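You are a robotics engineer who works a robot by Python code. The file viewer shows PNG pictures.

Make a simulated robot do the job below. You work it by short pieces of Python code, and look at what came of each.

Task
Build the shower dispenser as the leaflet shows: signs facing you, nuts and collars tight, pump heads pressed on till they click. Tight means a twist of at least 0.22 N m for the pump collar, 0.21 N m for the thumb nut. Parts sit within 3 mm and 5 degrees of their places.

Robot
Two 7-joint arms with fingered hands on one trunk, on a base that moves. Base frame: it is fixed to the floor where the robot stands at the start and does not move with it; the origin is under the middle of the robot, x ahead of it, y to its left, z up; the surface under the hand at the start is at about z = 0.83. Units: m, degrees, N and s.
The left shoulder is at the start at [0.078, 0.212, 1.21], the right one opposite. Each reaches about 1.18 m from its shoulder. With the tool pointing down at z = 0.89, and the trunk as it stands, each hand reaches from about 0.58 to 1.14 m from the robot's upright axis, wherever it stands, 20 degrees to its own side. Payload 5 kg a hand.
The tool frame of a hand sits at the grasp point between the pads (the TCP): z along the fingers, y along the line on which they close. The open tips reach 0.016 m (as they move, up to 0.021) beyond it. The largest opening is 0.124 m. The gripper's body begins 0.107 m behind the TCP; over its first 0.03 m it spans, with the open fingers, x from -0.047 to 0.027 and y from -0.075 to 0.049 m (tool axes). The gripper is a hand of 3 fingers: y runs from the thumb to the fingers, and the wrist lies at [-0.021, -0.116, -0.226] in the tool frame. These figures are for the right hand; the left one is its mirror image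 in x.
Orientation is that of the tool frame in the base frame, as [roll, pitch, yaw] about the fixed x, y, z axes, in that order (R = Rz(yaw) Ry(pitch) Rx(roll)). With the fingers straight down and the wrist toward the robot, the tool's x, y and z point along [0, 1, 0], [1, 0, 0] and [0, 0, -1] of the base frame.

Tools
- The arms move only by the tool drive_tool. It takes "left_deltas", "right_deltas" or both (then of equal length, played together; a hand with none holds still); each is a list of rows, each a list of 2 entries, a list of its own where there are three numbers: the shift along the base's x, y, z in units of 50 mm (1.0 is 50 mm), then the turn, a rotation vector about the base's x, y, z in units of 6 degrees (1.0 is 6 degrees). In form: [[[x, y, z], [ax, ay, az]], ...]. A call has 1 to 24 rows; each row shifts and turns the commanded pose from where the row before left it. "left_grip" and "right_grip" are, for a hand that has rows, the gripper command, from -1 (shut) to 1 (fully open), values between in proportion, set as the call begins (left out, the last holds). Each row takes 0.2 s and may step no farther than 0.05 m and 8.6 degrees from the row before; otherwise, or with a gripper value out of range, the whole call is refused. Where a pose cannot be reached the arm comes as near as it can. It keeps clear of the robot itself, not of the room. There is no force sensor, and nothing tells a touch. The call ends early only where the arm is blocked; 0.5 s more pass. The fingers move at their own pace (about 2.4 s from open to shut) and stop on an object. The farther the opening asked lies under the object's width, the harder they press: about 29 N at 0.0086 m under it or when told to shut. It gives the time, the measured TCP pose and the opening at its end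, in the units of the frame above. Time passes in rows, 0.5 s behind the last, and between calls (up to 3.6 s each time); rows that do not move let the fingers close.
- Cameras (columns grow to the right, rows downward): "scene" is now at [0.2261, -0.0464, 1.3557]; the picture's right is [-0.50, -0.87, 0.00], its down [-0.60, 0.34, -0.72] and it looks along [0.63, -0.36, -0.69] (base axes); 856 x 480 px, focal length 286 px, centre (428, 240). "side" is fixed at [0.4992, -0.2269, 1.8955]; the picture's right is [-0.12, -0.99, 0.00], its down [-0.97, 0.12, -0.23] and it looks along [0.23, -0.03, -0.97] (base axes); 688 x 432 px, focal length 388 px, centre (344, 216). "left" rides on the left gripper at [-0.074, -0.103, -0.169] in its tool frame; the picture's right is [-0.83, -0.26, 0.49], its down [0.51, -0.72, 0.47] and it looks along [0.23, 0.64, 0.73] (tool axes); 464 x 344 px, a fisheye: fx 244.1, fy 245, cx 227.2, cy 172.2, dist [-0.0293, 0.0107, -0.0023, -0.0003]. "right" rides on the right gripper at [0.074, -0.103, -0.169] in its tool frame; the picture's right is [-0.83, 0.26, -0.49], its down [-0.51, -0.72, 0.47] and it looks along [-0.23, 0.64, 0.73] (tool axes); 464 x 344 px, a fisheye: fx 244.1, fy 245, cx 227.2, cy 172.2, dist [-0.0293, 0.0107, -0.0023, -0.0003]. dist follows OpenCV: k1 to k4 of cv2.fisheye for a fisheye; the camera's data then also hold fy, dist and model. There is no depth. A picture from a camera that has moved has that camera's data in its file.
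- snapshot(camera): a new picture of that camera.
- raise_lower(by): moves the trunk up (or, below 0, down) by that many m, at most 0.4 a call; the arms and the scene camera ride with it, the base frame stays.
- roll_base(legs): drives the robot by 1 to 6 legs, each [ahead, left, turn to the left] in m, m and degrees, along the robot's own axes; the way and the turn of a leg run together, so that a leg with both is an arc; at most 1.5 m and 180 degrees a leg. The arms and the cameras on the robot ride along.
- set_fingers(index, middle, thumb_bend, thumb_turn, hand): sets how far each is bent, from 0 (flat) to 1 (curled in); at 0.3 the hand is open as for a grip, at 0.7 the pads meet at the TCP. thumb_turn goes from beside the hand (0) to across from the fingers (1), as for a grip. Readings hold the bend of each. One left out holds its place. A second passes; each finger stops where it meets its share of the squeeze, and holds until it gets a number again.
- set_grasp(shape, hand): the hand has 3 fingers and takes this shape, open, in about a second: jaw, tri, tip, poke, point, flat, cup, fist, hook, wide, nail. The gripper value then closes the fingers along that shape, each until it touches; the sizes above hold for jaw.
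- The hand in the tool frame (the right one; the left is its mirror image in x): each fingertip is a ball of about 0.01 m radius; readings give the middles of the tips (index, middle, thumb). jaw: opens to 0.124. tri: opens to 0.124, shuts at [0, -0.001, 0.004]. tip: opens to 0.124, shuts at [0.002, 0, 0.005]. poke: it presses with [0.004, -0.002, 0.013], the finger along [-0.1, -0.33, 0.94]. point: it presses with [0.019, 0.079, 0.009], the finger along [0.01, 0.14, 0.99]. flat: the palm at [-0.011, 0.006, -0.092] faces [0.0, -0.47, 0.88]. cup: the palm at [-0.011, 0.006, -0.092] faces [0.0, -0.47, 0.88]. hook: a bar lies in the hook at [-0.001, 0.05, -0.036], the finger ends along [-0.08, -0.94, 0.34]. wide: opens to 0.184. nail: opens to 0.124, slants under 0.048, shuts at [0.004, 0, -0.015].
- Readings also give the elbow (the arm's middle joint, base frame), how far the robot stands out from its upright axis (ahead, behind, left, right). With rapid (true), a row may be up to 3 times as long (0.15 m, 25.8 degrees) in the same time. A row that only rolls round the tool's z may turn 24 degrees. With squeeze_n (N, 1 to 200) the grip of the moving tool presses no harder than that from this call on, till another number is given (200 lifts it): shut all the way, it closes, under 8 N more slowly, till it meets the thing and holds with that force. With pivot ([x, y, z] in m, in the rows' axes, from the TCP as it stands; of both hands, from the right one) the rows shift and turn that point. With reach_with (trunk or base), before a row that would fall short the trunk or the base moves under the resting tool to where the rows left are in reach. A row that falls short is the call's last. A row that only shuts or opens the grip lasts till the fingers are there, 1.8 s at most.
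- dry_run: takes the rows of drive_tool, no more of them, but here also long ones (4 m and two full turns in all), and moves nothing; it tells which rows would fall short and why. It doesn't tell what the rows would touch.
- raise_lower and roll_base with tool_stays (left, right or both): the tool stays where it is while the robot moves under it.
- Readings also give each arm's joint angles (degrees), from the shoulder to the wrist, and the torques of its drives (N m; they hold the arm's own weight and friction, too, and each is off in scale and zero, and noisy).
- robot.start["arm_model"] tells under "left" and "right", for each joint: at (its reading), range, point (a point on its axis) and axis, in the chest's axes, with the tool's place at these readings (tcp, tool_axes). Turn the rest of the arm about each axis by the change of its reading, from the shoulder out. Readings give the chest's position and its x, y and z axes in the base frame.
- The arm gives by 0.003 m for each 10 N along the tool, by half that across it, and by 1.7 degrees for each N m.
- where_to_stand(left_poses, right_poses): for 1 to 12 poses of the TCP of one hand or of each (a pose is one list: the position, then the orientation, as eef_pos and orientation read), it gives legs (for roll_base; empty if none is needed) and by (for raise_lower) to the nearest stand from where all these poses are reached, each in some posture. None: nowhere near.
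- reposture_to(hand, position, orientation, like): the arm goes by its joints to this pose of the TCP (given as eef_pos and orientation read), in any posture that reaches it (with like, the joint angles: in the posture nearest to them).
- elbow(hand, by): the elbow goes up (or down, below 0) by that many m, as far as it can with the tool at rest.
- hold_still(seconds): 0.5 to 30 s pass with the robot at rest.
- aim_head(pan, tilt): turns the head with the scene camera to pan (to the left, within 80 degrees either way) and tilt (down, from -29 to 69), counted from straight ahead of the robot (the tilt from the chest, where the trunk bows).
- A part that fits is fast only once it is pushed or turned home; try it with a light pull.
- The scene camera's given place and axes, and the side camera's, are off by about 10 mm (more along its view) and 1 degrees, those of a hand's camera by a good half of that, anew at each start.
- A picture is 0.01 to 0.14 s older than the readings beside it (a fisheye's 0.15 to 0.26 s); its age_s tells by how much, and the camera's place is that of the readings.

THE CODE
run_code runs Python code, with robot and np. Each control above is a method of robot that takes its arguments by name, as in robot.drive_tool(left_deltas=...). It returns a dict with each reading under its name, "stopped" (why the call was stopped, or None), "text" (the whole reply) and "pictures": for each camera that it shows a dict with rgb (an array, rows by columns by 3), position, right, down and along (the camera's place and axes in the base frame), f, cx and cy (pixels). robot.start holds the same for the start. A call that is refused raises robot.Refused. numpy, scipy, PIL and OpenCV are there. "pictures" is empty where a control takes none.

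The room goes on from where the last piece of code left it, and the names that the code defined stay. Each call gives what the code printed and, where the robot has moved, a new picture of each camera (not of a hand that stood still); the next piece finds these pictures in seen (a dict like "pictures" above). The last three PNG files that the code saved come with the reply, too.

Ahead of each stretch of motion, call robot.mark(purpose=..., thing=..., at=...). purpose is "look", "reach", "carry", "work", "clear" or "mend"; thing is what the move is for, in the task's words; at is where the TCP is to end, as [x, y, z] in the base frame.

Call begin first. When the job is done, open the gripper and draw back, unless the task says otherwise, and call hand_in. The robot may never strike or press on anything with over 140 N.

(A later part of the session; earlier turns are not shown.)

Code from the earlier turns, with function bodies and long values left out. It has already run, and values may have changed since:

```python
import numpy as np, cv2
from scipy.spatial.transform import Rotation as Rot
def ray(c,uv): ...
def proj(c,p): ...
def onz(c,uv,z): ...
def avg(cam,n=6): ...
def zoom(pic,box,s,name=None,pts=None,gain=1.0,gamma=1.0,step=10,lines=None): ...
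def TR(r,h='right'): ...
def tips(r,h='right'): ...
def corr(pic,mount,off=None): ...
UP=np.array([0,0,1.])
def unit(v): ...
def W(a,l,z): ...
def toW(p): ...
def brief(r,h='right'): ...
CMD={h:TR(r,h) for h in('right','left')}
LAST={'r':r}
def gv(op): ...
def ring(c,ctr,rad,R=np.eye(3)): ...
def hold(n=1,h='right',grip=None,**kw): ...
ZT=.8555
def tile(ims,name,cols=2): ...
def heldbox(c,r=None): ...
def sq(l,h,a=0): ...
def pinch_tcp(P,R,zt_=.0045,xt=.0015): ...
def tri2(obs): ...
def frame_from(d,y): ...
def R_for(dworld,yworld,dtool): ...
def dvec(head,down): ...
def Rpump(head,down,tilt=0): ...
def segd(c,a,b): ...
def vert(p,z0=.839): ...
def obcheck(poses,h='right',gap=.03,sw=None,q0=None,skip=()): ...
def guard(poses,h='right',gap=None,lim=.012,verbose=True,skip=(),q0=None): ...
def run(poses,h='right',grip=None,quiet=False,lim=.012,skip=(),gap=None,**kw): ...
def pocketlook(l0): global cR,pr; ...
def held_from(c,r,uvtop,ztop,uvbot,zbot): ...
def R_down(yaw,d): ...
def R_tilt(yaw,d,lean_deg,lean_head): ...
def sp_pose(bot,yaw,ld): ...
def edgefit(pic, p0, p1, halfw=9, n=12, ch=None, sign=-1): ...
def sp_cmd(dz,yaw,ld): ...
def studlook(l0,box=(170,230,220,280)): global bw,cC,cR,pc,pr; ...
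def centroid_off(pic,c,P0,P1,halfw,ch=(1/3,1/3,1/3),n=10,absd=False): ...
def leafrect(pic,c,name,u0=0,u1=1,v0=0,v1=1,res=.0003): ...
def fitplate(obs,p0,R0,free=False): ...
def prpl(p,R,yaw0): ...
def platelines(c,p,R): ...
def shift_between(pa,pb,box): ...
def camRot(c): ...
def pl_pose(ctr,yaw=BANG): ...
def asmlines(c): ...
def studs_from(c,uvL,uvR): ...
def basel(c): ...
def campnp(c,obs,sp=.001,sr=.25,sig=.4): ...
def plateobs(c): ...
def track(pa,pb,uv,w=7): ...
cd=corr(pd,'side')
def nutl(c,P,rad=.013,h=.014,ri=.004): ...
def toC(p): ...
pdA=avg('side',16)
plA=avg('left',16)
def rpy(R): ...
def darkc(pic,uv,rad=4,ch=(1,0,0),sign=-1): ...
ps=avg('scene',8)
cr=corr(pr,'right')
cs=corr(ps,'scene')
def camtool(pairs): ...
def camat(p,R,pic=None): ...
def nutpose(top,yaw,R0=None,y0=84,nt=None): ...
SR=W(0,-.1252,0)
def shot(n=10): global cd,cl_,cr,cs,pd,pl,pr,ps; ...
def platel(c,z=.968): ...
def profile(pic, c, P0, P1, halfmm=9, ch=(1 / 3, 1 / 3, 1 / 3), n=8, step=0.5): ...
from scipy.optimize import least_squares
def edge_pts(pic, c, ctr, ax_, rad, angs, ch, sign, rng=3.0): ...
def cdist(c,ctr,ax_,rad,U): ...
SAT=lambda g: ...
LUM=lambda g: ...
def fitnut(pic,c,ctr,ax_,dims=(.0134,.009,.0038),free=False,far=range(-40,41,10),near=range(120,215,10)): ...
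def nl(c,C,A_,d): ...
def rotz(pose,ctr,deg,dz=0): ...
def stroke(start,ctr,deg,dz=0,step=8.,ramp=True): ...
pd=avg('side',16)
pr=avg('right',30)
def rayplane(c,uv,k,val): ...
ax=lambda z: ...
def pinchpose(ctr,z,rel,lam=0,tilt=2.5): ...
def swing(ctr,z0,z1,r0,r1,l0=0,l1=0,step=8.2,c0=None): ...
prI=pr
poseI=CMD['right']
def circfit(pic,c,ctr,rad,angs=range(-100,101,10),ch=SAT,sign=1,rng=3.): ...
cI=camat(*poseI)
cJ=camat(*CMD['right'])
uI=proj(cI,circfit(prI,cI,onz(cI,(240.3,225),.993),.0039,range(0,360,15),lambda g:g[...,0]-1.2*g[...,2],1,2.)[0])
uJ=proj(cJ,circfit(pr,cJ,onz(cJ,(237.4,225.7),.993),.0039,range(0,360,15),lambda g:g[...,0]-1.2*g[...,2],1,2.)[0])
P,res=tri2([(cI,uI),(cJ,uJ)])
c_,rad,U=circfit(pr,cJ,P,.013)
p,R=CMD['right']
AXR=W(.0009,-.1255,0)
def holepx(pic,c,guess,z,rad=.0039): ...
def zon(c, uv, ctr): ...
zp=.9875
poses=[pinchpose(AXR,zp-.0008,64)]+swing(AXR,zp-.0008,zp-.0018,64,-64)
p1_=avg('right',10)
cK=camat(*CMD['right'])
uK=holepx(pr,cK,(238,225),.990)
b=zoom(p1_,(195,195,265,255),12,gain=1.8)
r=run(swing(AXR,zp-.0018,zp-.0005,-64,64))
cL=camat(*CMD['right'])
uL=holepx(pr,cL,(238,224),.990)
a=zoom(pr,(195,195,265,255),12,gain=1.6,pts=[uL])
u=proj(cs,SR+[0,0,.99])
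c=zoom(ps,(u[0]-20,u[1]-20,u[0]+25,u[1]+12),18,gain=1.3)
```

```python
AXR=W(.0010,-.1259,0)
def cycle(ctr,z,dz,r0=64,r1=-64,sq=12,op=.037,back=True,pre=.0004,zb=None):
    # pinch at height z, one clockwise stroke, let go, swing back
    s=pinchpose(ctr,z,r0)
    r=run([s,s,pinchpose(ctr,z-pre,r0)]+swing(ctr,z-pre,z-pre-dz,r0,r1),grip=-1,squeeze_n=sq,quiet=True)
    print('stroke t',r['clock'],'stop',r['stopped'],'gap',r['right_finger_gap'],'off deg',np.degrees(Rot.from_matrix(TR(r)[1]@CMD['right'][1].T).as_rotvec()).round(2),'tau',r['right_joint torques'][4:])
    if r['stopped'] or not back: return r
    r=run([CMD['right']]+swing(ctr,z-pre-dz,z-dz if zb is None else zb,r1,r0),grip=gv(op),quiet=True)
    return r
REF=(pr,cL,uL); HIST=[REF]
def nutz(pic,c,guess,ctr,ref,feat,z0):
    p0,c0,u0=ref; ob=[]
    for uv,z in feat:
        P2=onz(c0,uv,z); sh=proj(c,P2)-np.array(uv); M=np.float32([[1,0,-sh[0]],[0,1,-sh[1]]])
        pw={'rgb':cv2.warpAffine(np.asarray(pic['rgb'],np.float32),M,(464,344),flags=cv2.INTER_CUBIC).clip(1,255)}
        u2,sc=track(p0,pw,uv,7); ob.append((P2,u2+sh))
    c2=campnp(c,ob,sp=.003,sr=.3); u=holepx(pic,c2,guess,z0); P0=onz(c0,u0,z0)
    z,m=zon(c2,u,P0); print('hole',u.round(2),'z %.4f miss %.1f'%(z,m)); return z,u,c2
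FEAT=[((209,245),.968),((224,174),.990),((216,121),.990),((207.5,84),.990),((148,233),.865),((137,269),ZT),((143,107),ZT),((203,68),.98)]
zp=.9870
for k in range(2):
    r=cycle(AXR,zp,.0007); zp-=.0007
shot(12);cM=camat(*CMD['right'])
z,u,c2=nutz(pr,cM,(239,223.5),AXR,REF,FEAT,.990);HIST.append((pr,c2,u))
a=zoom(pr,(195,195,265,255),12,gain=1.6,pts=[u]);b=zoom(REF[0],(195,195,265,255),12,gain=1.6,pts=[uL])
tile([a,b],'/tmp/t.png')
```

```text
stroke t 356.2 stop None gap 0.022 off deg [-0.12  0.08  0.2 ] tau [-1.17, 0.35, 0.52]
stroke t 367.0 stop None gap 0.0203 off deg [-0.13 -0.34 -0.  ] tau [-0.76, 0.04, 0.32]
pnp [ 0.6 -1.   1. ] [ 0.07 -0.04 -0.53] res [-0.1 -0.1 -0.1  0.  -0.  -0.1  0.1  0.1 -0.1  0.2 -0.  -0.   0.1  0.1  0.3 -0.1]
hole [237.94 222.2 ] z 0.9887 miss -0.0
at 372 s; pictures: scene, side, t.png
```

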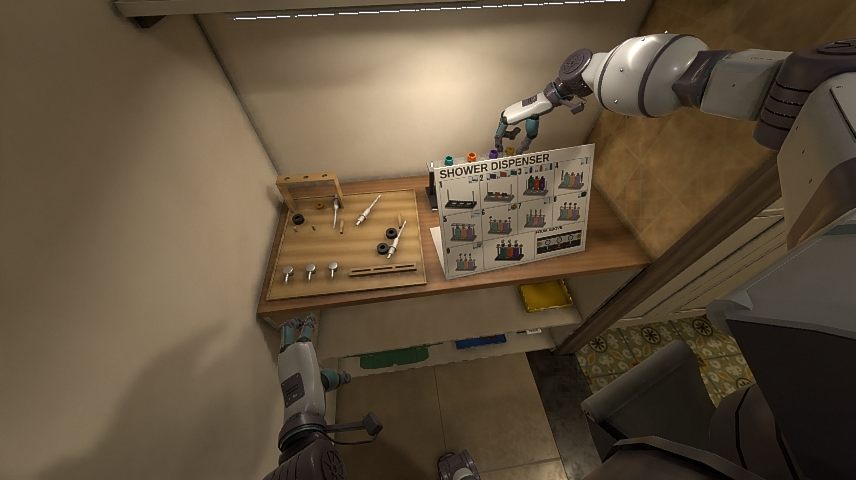

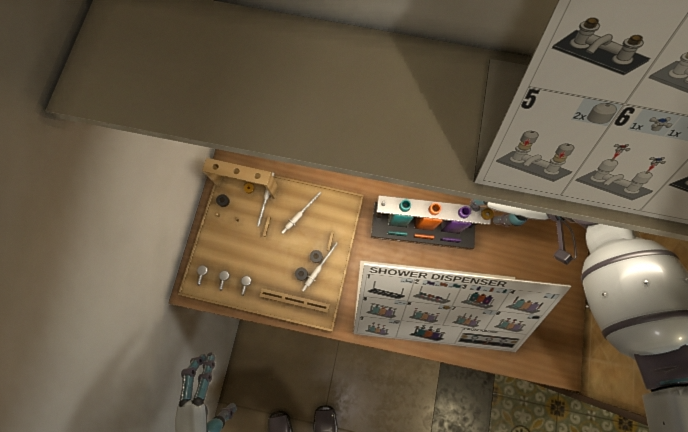

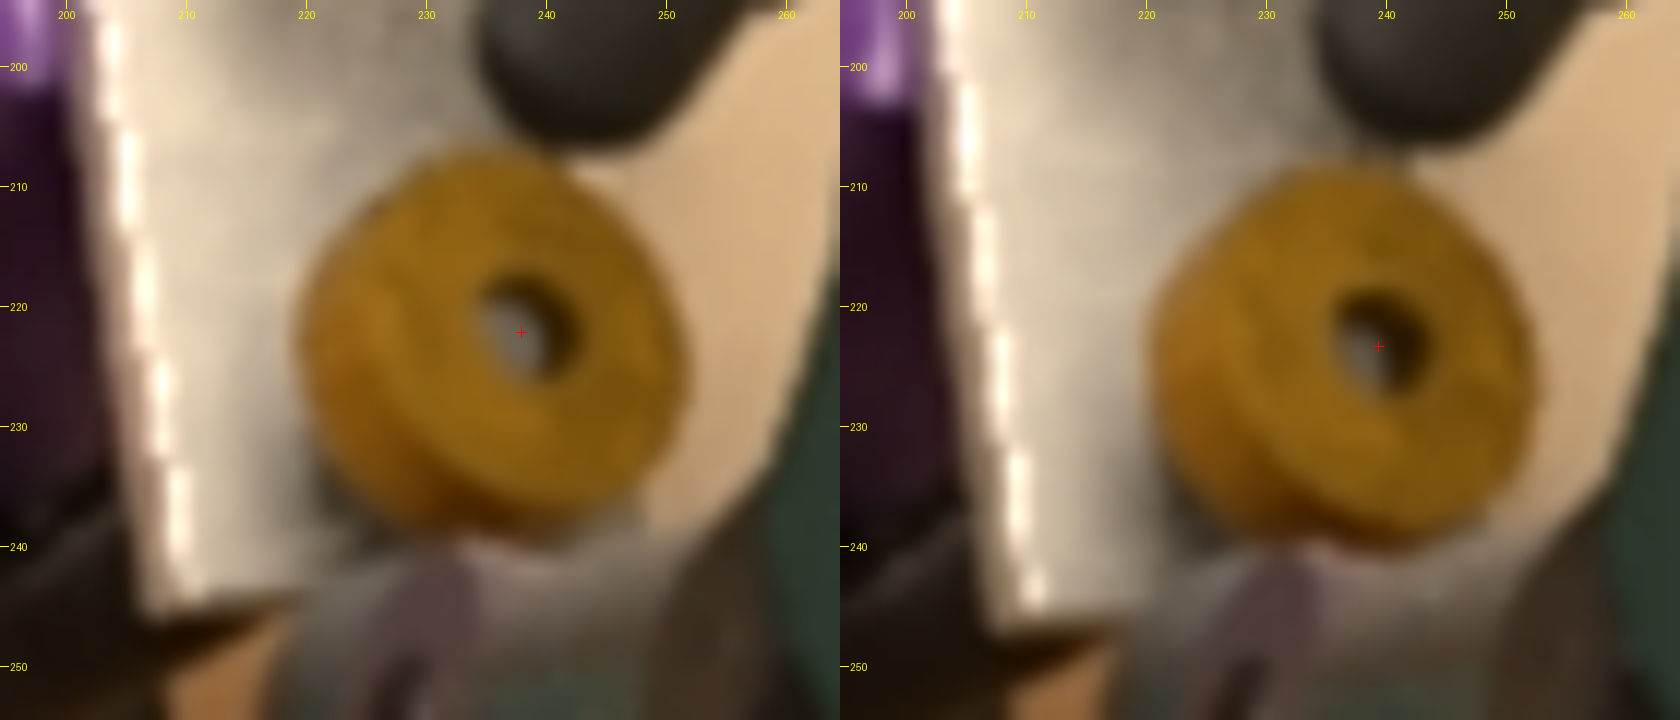

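```python
def basemove(ref=None):
    p_=avg('side',12); ref=pdA if ref is None else ref
    print('base px shift',[np.round(track(ref,p_,uv,5)[0]-uv,2).tolist() for uv in ((379,197),(405,205),(435,209),(372,237),(397,235),(424,236),(451,240),(473,247))])
basemove()
AXR=W(.0008,-.1254,0)
zp=.9852
for k in range(4):
    r=cycle(AXR,zp,.0007,66,-66); zp-=.0007
shot(12);cM=camat(*CMD['right'])
z,u,c2=nutz(pr,cM,(239,223.5),AXR,REF,FEAT,.990);HIST.append((pr,c2,u))
basemove()
a=zoom(pr,(195,165,265,255),10,gain=1.6,pts=[u])
u_=proj(cs,SR+[0,0,.99]);c=zoom(ps,(u_[0]-20,u_[1]-20,u_[0]+25,u_[1]+12),18,gain=1.3)
tile([a,c],'/tmp/t.png')
```

```text
base px shift [[0.01, -0.01], [-0.01, 0.01], [0.0, -0.0], [-0.0, 0.06], [-0.17, -0.04], [0.03, 0.02], [0.07, -0.0], [0.01, -0.02]]
stroke t 377.2 stop None gap 0.0233 off deg [0.1  0.02 0.2 ] tau [-0.96, 0.25, 0.53]
stroke t 387.7 stop None gap 0.0238 off deg [-0.16 -0.23 -0.1 ] tau [-1.29, 0.47, 0.51]
stroke t 398.8 stop None gap 0.0228 off deg [ 0.07 -0.39  0.4 ] tau [-1.46, 1.1, 0.52]
stroke t 409.0 stop None gap 0.0228 off deg [-0.12  0.08  0.  ] tau [-0.84, 0.43, 0.46]
pnp [ 1.1 -0.2  1.4] [ 0.   -0.14  0.07] res [ 0.3 -0.4 -0.1  0.3 -0.3  0.1 -0.1 -0.3 -0.1  0.5 -0.  -0.   0.4 -0.3  0.   0. ]
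hole [238.31 222.75] z 0.9874 miss 0.5
base px shift [[0.14, -0.04], [0.02, 0.02], [0.02, 0.03], [0.01, 0.01], [-0.11, -0.0], [-0.06, 0.01], [-0.06, -0.0], [0.0, 0.0]]
at 414 s; pictures: scene, side, t.png
```

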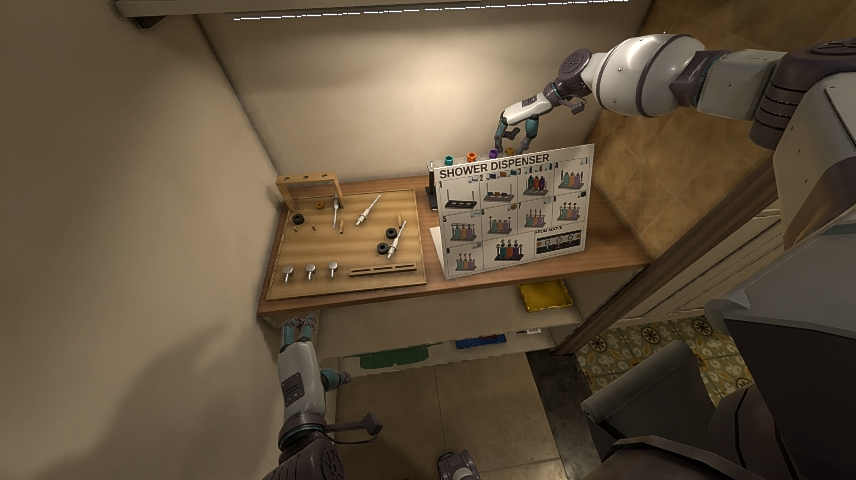

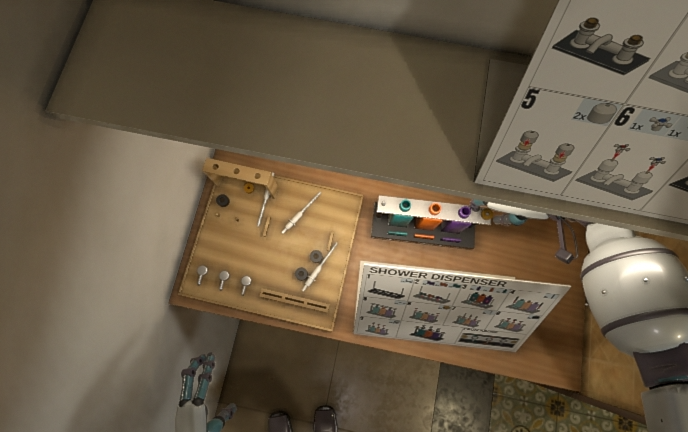

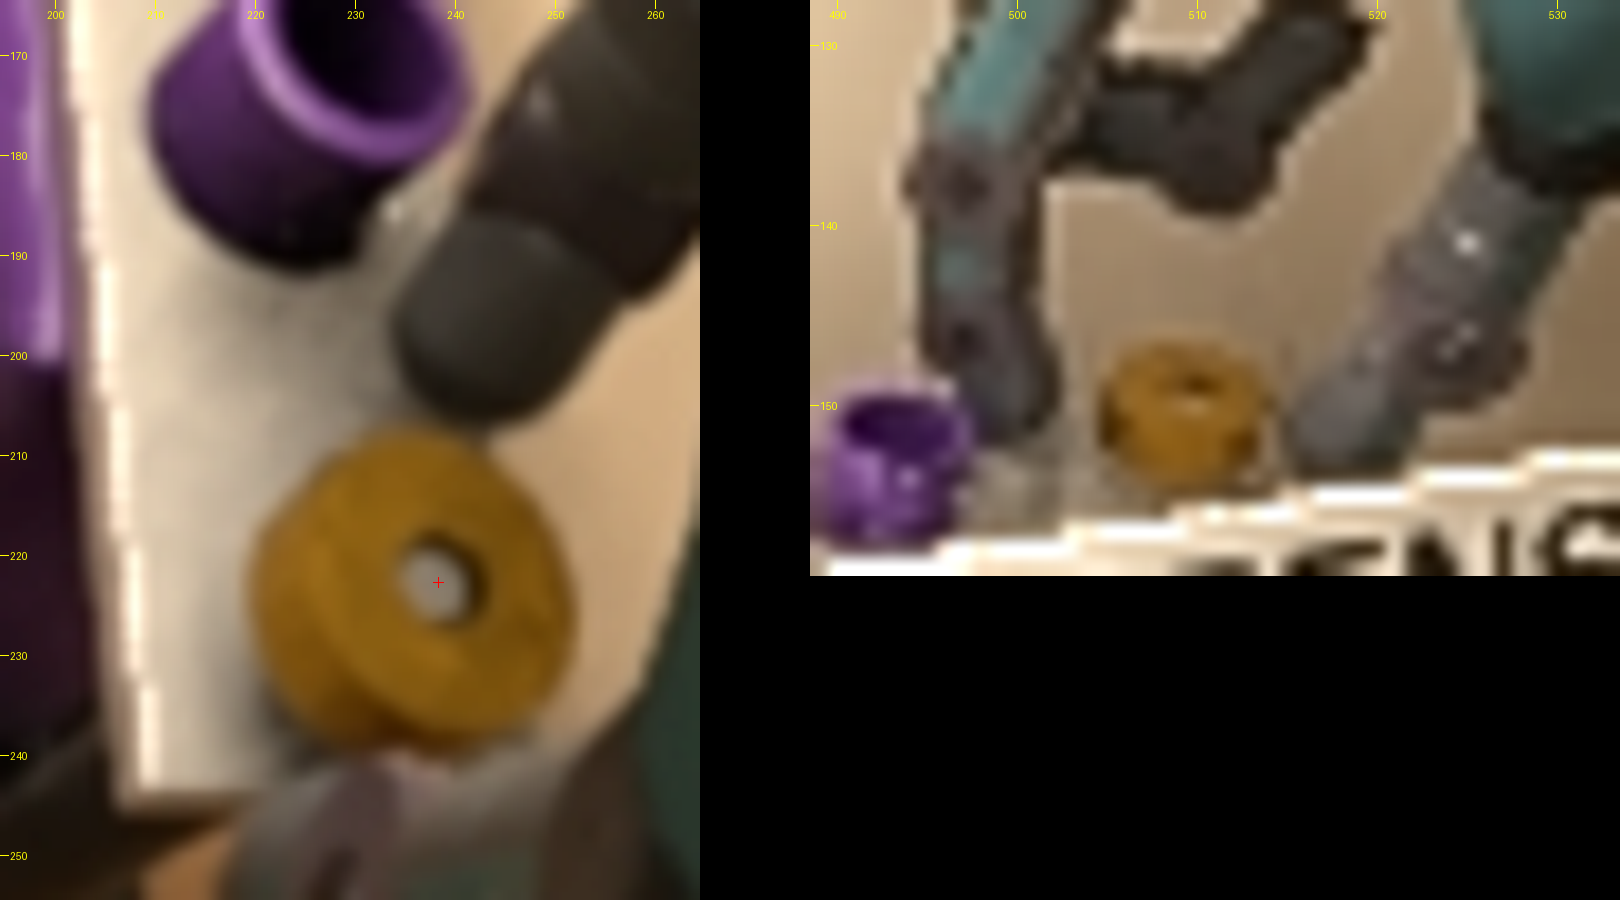

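```python
def studdepth(pic,c,u,z,rs=.0034,ro=.0135):
    # height of the stud's top over the nut's top, from the far edges of both
    P0=onz(c,u,z); U=edge_pts(pic,c,P0,UP,ro,list(range(-70,71,10)),SAT,1,2.5)
    s=least_squares(lambda x:cdist(c,P0+[x[0],x[1],0],UP,ro,U),[0,0],x_scale=.001,loss='soft_l1',f_scale=.3); P1=P0+[s.x[0],s.x[1],0]
    dz=-.002
    for it in range(4):
        U2=edge_pts(pic,c,P1+UP*dz,UP,rs,list(range(-40,41,10)),lambda g:g[...,2],-1,2.2)
        dz=least_squares(lambda x:cdist(c,P1+UP*x[0],UP,rs,U2),[dz],x_scale=.001).x[0]
    return round(dz*1000,2)
for p_,c_,u_ in HIST: print(studdepth(p_,c_,u_,.989))
tile([zoom(p_,(u_[0]-10,u_[1]-10,u_[0]+10,u_[1]+10),25,gain=1.8,step=5) for p_,c_,u_ in HIST],'/tmp/t.png',3)
```

```text
-4.46
-3.16
-1.6
at 414 s; pictures: t.png
```

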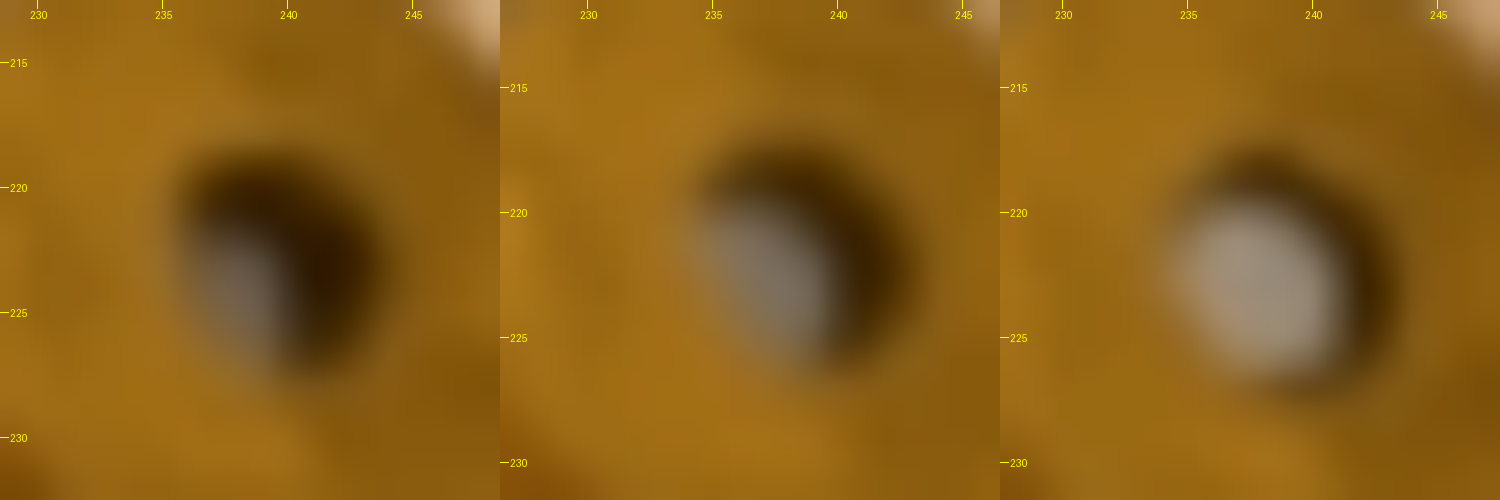

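```python
zp=.9828
r=cycle(AXR,zp,.0004,66,-66,sq=16,back=False,pre=0)
pe=avg('right',10); print(r['right_fingertips'],r['right_joint torques'])
basemove()
r=run([CMD['right']]+swing(AXR,zp-.0004,zp-.0004,-66,66),grip=gv(.037),quiet=True)
shot(16);cM=camat(*CMD['right'])
z,u,c2=nutz(pr,cM,(239,223.5),AXR,REF,FEAT,.990);HIST.append((pr,c2,u))
print(studdepth(pr,c2,u,.989));basemove()
a=zoom(pr,(195,165,265,255),10,gain=1.6,pts=[u]);b=zoom(pe,(195,185,265,275),10,gain=1.8)
tile([a,b],'/tmp/t.png')
```

```text
stroke t 419.5 stop None gap 0.0208 off deg [-0.01 -0.51  0.2 ] tau [-1.54, 0.54, 0.51]
[[0.0022, 0.0192, 0.0051], [-0.0125, -0.0018, -0.0703], [-0.0006, -0.0219, 0.0043]] [35.55, -3.16, 12.41, -4.8, -1.54, 0.54, 0.51]
base px shift [[-0.09, -0.16], [0.03, -0.08], [-0.09, -0.06], [0.15, 0.08], [-0.17, -0.0], [-0.42, 0.0], [-1.38, -0.0], [-5.59, 8.2]]
pnp [ 0.2 -0.3  1.9] [-0.02 -0.08 -0.17] res [ 0.2 -0.2 -0.1  0.1 -0.2  0.1  0.  -0.2 -0.1  0.5 -0.1 -0.1  0.3 -0.2  0.1  0.1]
hole [238.81 222.95] z 0.9870 miss 0.3
-1.15
base px shift [[0.08, -0.06], [-0.01, -0.01], [-0.01, 0.02], [0.14, -0.14], [-0.14, -0.0], [-0.11, -0.0], [0.07, -0.02], [0.01, -0.0]]
at 425 s; pictures: scene, side, t.png
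```

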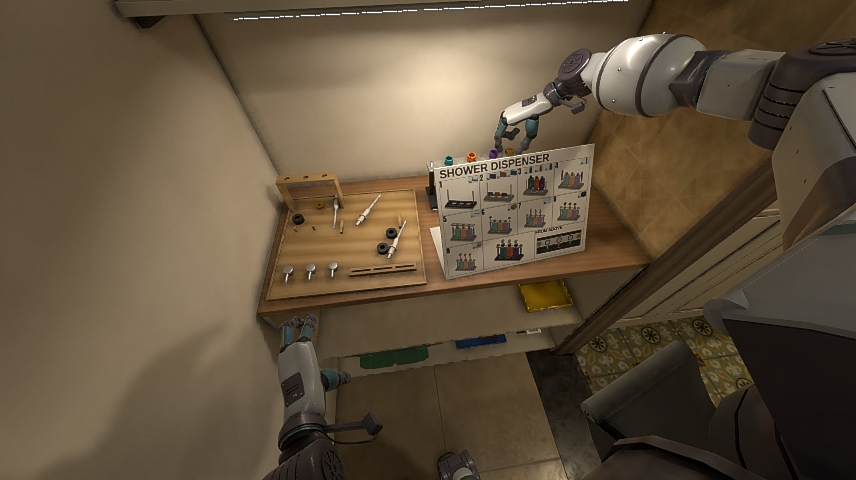

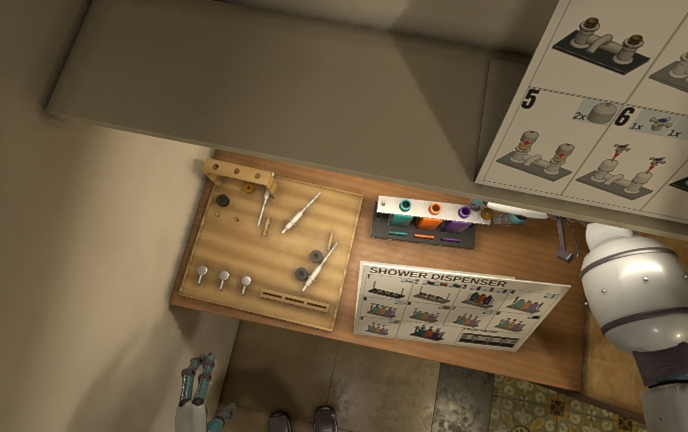

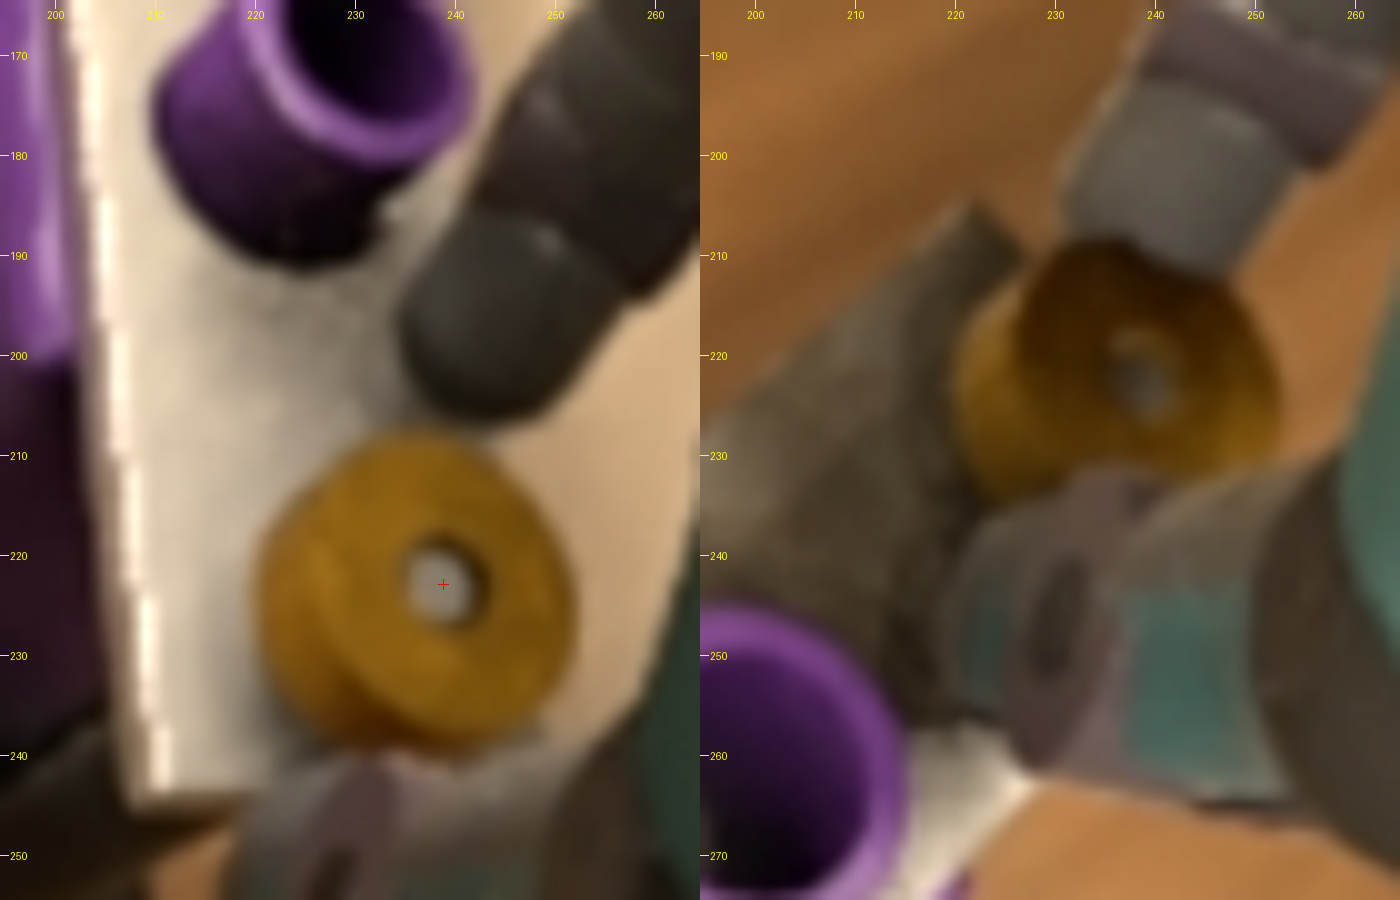

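```python
def cycle(ctr,z,dz,r0=66,r1=-66,sq=12,op=.037,back=True,step=13.,zb=None,wait=3,lam=0):
    # pinch at height z, one clockwise stroke, let go, swing back
    s=pinchpose(ctr,z,r0,lam); kw=dict(rapid=True) if step>8.5 else {}
    r=run([s]*wait+swing(ctr,z,z-dz,r0,r1,lam,lam,step=step),grip=-1,squeeze_n=sq,quiet=True,**kw)
    print('stroke t',r['clock'],'stop',r['stopped'],'gap',r['right_finger_gap'],'off deg',np.degrees(Rot.from_matrix(TR(r)[1]@CMD['right'][1].T).as_rotvec()).round(2),'tau',r['right_joint torques'][4:],end=' ')
    if r['stopped'] or not back: print(); return r
    r=run([CMD['right']]+swing(ctr,z-dz,z-dz if zb is None else zb,r1,r0,lam,lam,step=step),grip=gv(op),quiet=True,**kw)
    return r
import io,contextlib
def meas(ref=None,feat=None):
    global pr
    pr=avg('right',12);cM=camat(*CMD['right'])
    with contextlib.redirect_stdout(io.StringIO()) as f: z,u,c2=nutz(pr,cM,(238.8,223),AXR,REF if ref is None else ref,FEAT if feat is None else feat,.990)
    HIST.append((pr,c2,u)); d=studdepth(pr,c2,u,.989); print('| z %.4f'%z,'stud',d,'hole',u.round(1),'cam',((np.array(c2['position'])-cM['position'])*1000).round(1)); return z,d
zp=.9824
for k in range(2):
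    r=cycle(AXR,zp,.0004); zp-=.0004; meas()
basemove()
zoom(pr,(195,165,265,255),10,'/tmp/t.png',gain=1.6);
```

```text
stroke t 429.4 stop None gap 0.0241 off deg [ 0.11 -0.59  0.2 ] tau [-1.36, 0.58, 0.61] | z 0.9870 stud -1.16 hole [238.1 223.3] cam [ 1.  -0.5  2.6]
stroke t 437.8 stop None gap 0.0225 off deg [-0.01 -0.51 -0.  ] tau [-1.05, 0.52, 0.44] | z 0.9868 stud -0.61 hole [237.9 223. ] cam [ 0.2 -0.7  2.5]
base px shift [[0.03, -0.06], [-0.01, 0.01], [-0.01, 0.01], [0.02, -0.0], [-0.1, -0.0], [-0.06, 0.01], [0.06, 0.0], [0.0, 0.0]]
at 442 s; pictures: scene, side, t.png
```

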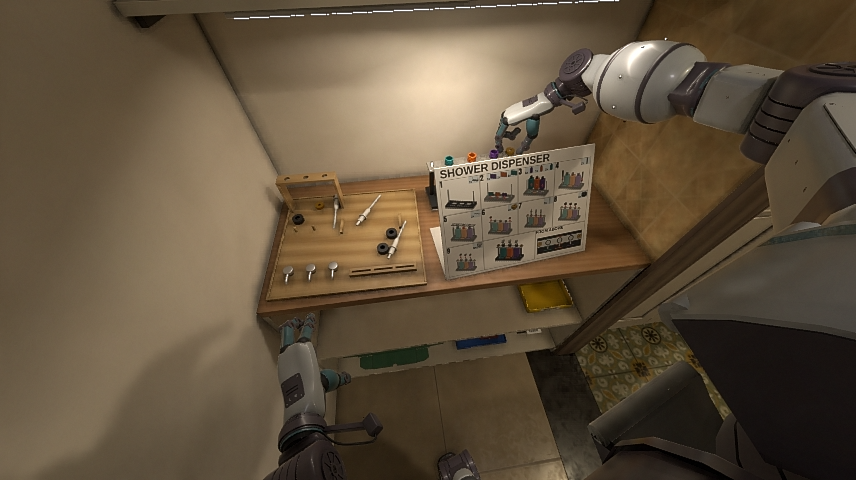

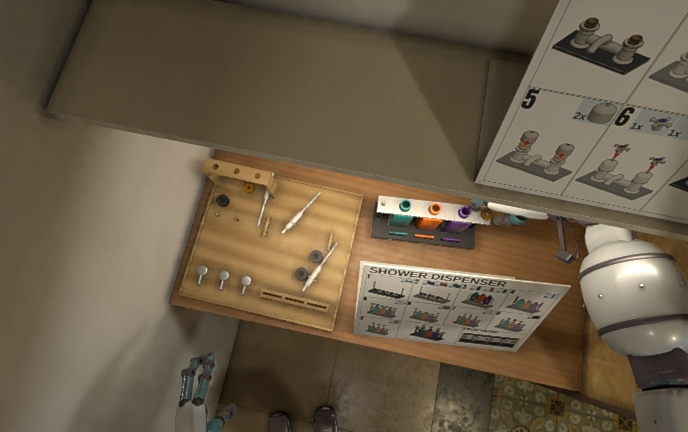

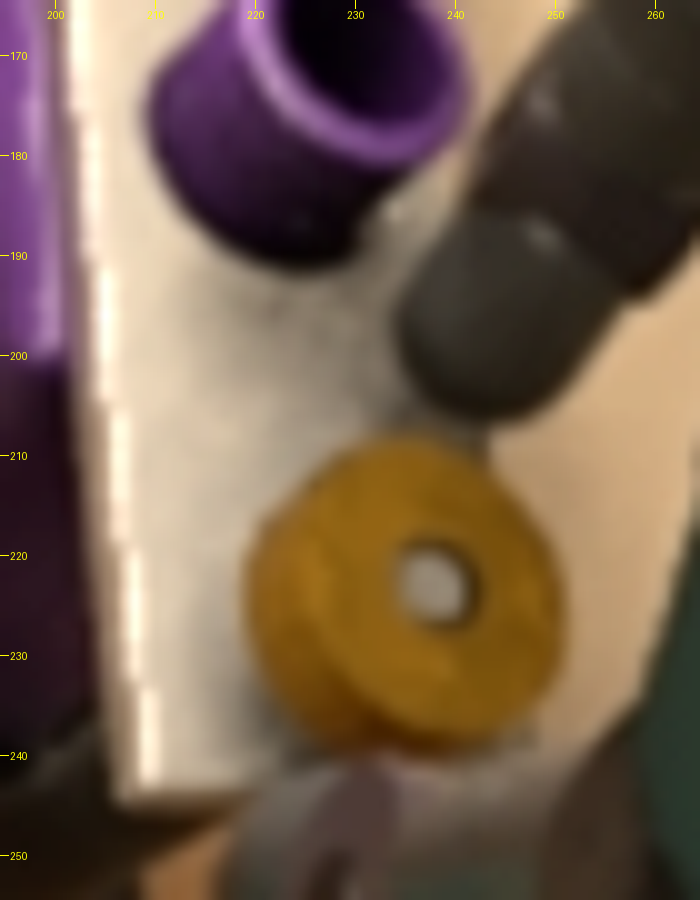

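```python
r=LAST['r'];brief(r);p,R=TR(r);print((p-CMD['right'][0])*1000,toW(tips(r)).round(4),r['right_joint torques'])
shot(20)
L=asmlines(cr)+platel(cr,.970)+basel(cr)
a=zoom(pr,(120,150,270,290),7,gain=1.7,lines=L)
u_=proj(cs,SR+[0,0,.98]);c=zoom(ps,(u_[0]-20,u_[1]-14,u_[0]+16,u_[1]+10),24,gain=1.3,step=5)
tile([a,c],'/tmp/t.png')
zoom(plA,(388,48,428,78),30,'/tmp/u.png',gain=1.2,step=5,lines=[proj(corr(plA,'left'),np.array([W(0,.125-d,z),W(0,.125+d,z)])) for z,d in((.9858,.004),(.970,.013),(.9635,.007))]+[ring(corr(plA,'left'),W(-.0015,.072,.990),.012)]);
```

```text
stopped: None | t 441.8 | pos [0.6918, -0.6026, 0.9879] [177.1, 0.1, 142.2] gap 0.0386 bend [0.57, 0.93, 0.57, 1.0]
  q [83.9, 69.1, -89.8, 64.6, 130.6, -57.6, -73.4] elbow [0.2073, -0.6456, 1.3209] chest [-0.0082, -0.0002, 1.3758] pitch 8.8
  clear {'leaf': 0.066, 'shelf': 0.07, 'back': 0.066, 'right': 0.08} sw 99
[-0.7615  0.937   1.7694] [[ 0.0108 -0.0976  0.9838]
 [ 0.0099 -0.1357  1.0447]
 [-0.011  -0.152   0.9837]] [32.17, 13.07, 11.78, -1.67, 1.21, 0.56, 0.32]
at 442 s; pictures: u.png
```

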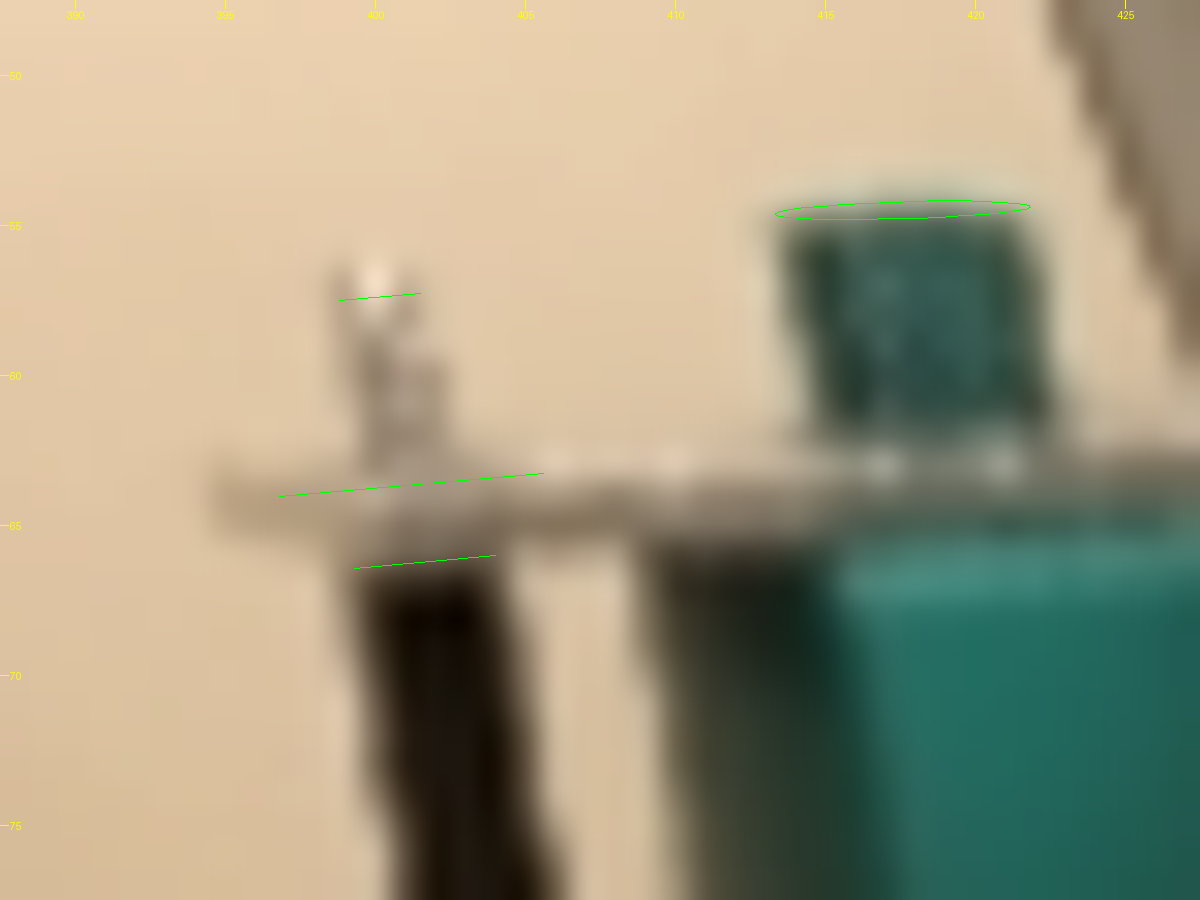

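```python
a=zoom(pr,(150,140,290,290),7,'/tmp/v.png',gain=1.9,lines=asmlines(cr)+platel(cr,.970))
u_=proj(cs,SR+[0,0,.98]);c=zoom(ps,(u_[0]-24,u_[1]-20,u_[0]+16,u_[1]+10),24,'/tmp/w.png',gain=1.3,step=5)
u_=proj(cd,SR+[0,0,.98]);c=zoom(pd,(u_[0]-35,u_[1]-20,u_[0]+25,u_[1]+15),20,'/tmp/x.png',gain=1.3,step=5)
```

```text
at 442 s; pictures: v.png, w.png, x.png
```

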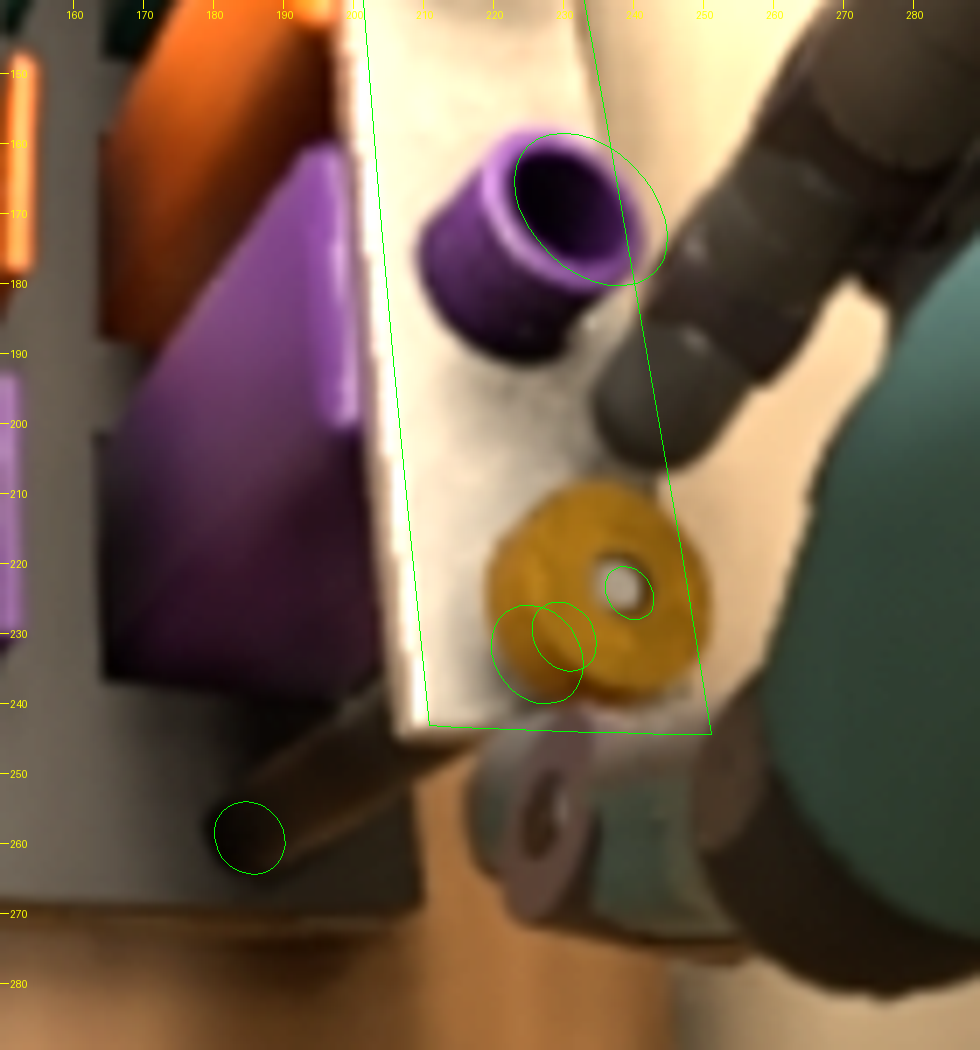

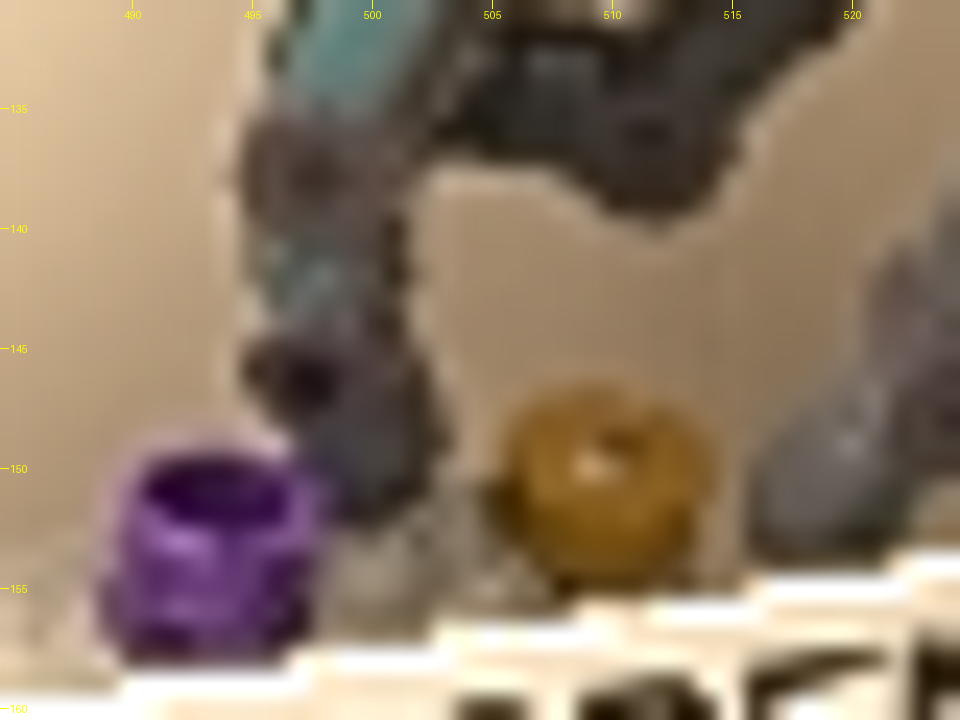

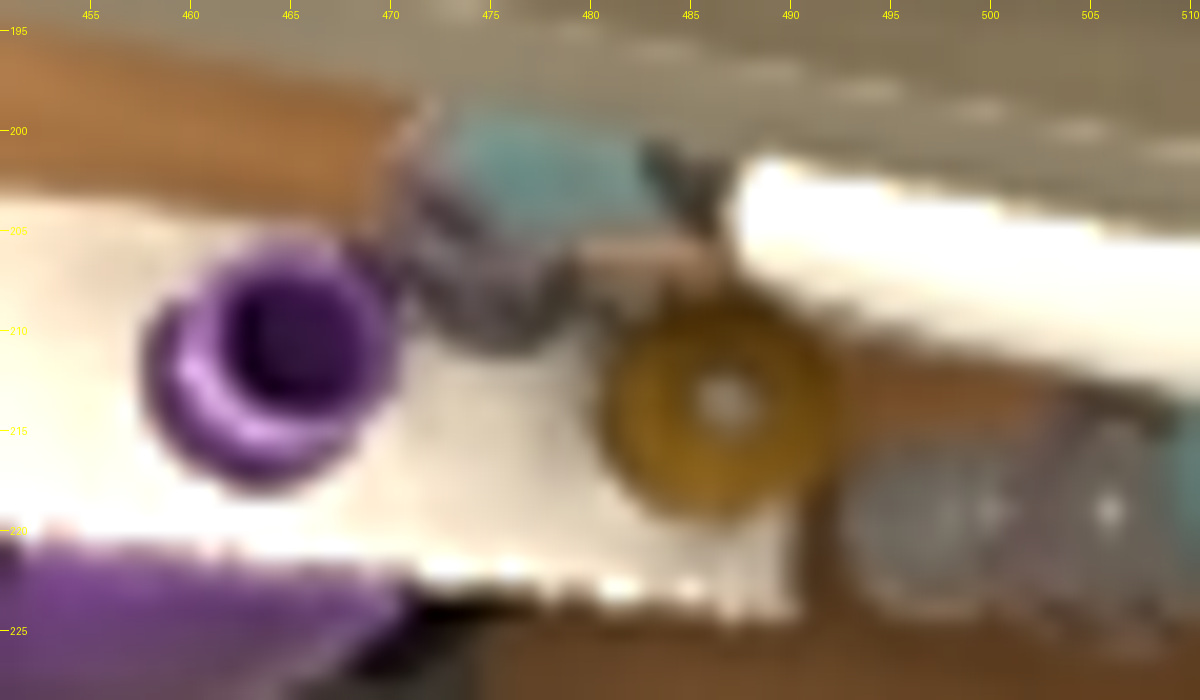

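```python
AXR=W(.0006,-.1258,0)
# first stroke begins where the hand stands
s=CMD['right']
r=run([s]*3+swing(AXR,.9818,.9818,66,-61,step=13,c0=W(.0008,-.1254,0)),grip=-1,squeeze_n=12,quiet=True,rapid=True); print(r['right_finger_gap'],r['right_joint torques'],((TR(r)[0]-CMD['right'][0])*1000).round(1))
r=run([CMD['right']]+swing(AXR,.9818,.9818,-61,57,step=13),grip=gv(.0355),quiet=True,rapid=True); print(r['right_finger_gap'],r['right_joint torques'],((TR(r)[0]-CMD['right'][0])*1000).round(1))
meas()
for k in range(2):
    r=cycle(AXR,.9816,.0002,57,-61,op=.0355); meas(); print(r['right_joint torques'],((TR(r)[0]-CMD['right'][0])*1000).round(1))
basemove()
tile([zoom(p_,(u_[0]-25,u_[1]-22,u_[0]+20,u_[1]+23),12,gain=1.6,step=5) for p_,c_,u_ in HIST[-4:]],'/tmp/t.png',2)
```

```text
0.0214 [34.2, 8.72, 13.04, -0.29, -0.97, 0.53, 0.47] [0.5 0.3 2.2]
0.0341 [31.41, 15.62, 12.24, -1.98, 1.31, 0.8, 0.41] [ 0.1 -0.5  2.9]
| z 0.9868 stud 0.17 hole [237.1 222.7] cam [ 1.3 -2.4  4. ]
stroke t 453.9 stop None gap 0.0225 off deg [-0.11 -0.34 -0.  ] tau [-0.41, 0.28, 0.43] | z 0.9867 stud 0.04 hole [238.  223.1] cam [ 0.3 -2.1  4. ]
[30.39, 17.81, 12.57, 0.03, 1.14, 1.0, 0.29] [ 0.8 -0.2  3.3]
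stroke t 461.9 stop None gap 0.0209 off deg [ 0.08 -0.29  0.5 ] tau [-1.42, 2.13, 1.03] | z 0.9864 stud 0.17 hole [237.1 224.1] cam [ 1.9 -1.5  4.7]
[30.16, 16.03, 11.71, -0.8, 1.12, 0.75, 0.37] [1.7 0.9 3. ]
base px shift [[0.1, -0.51], [0.0, -0.05], [0.01, -0.0], [-0.02, 0.06], [-0.21, -0.02], [0.02, 0.01], [0.05, 0.0], [-0.02, -0.01]]
at 466 s; pictures: scene, right, side, t.png
```

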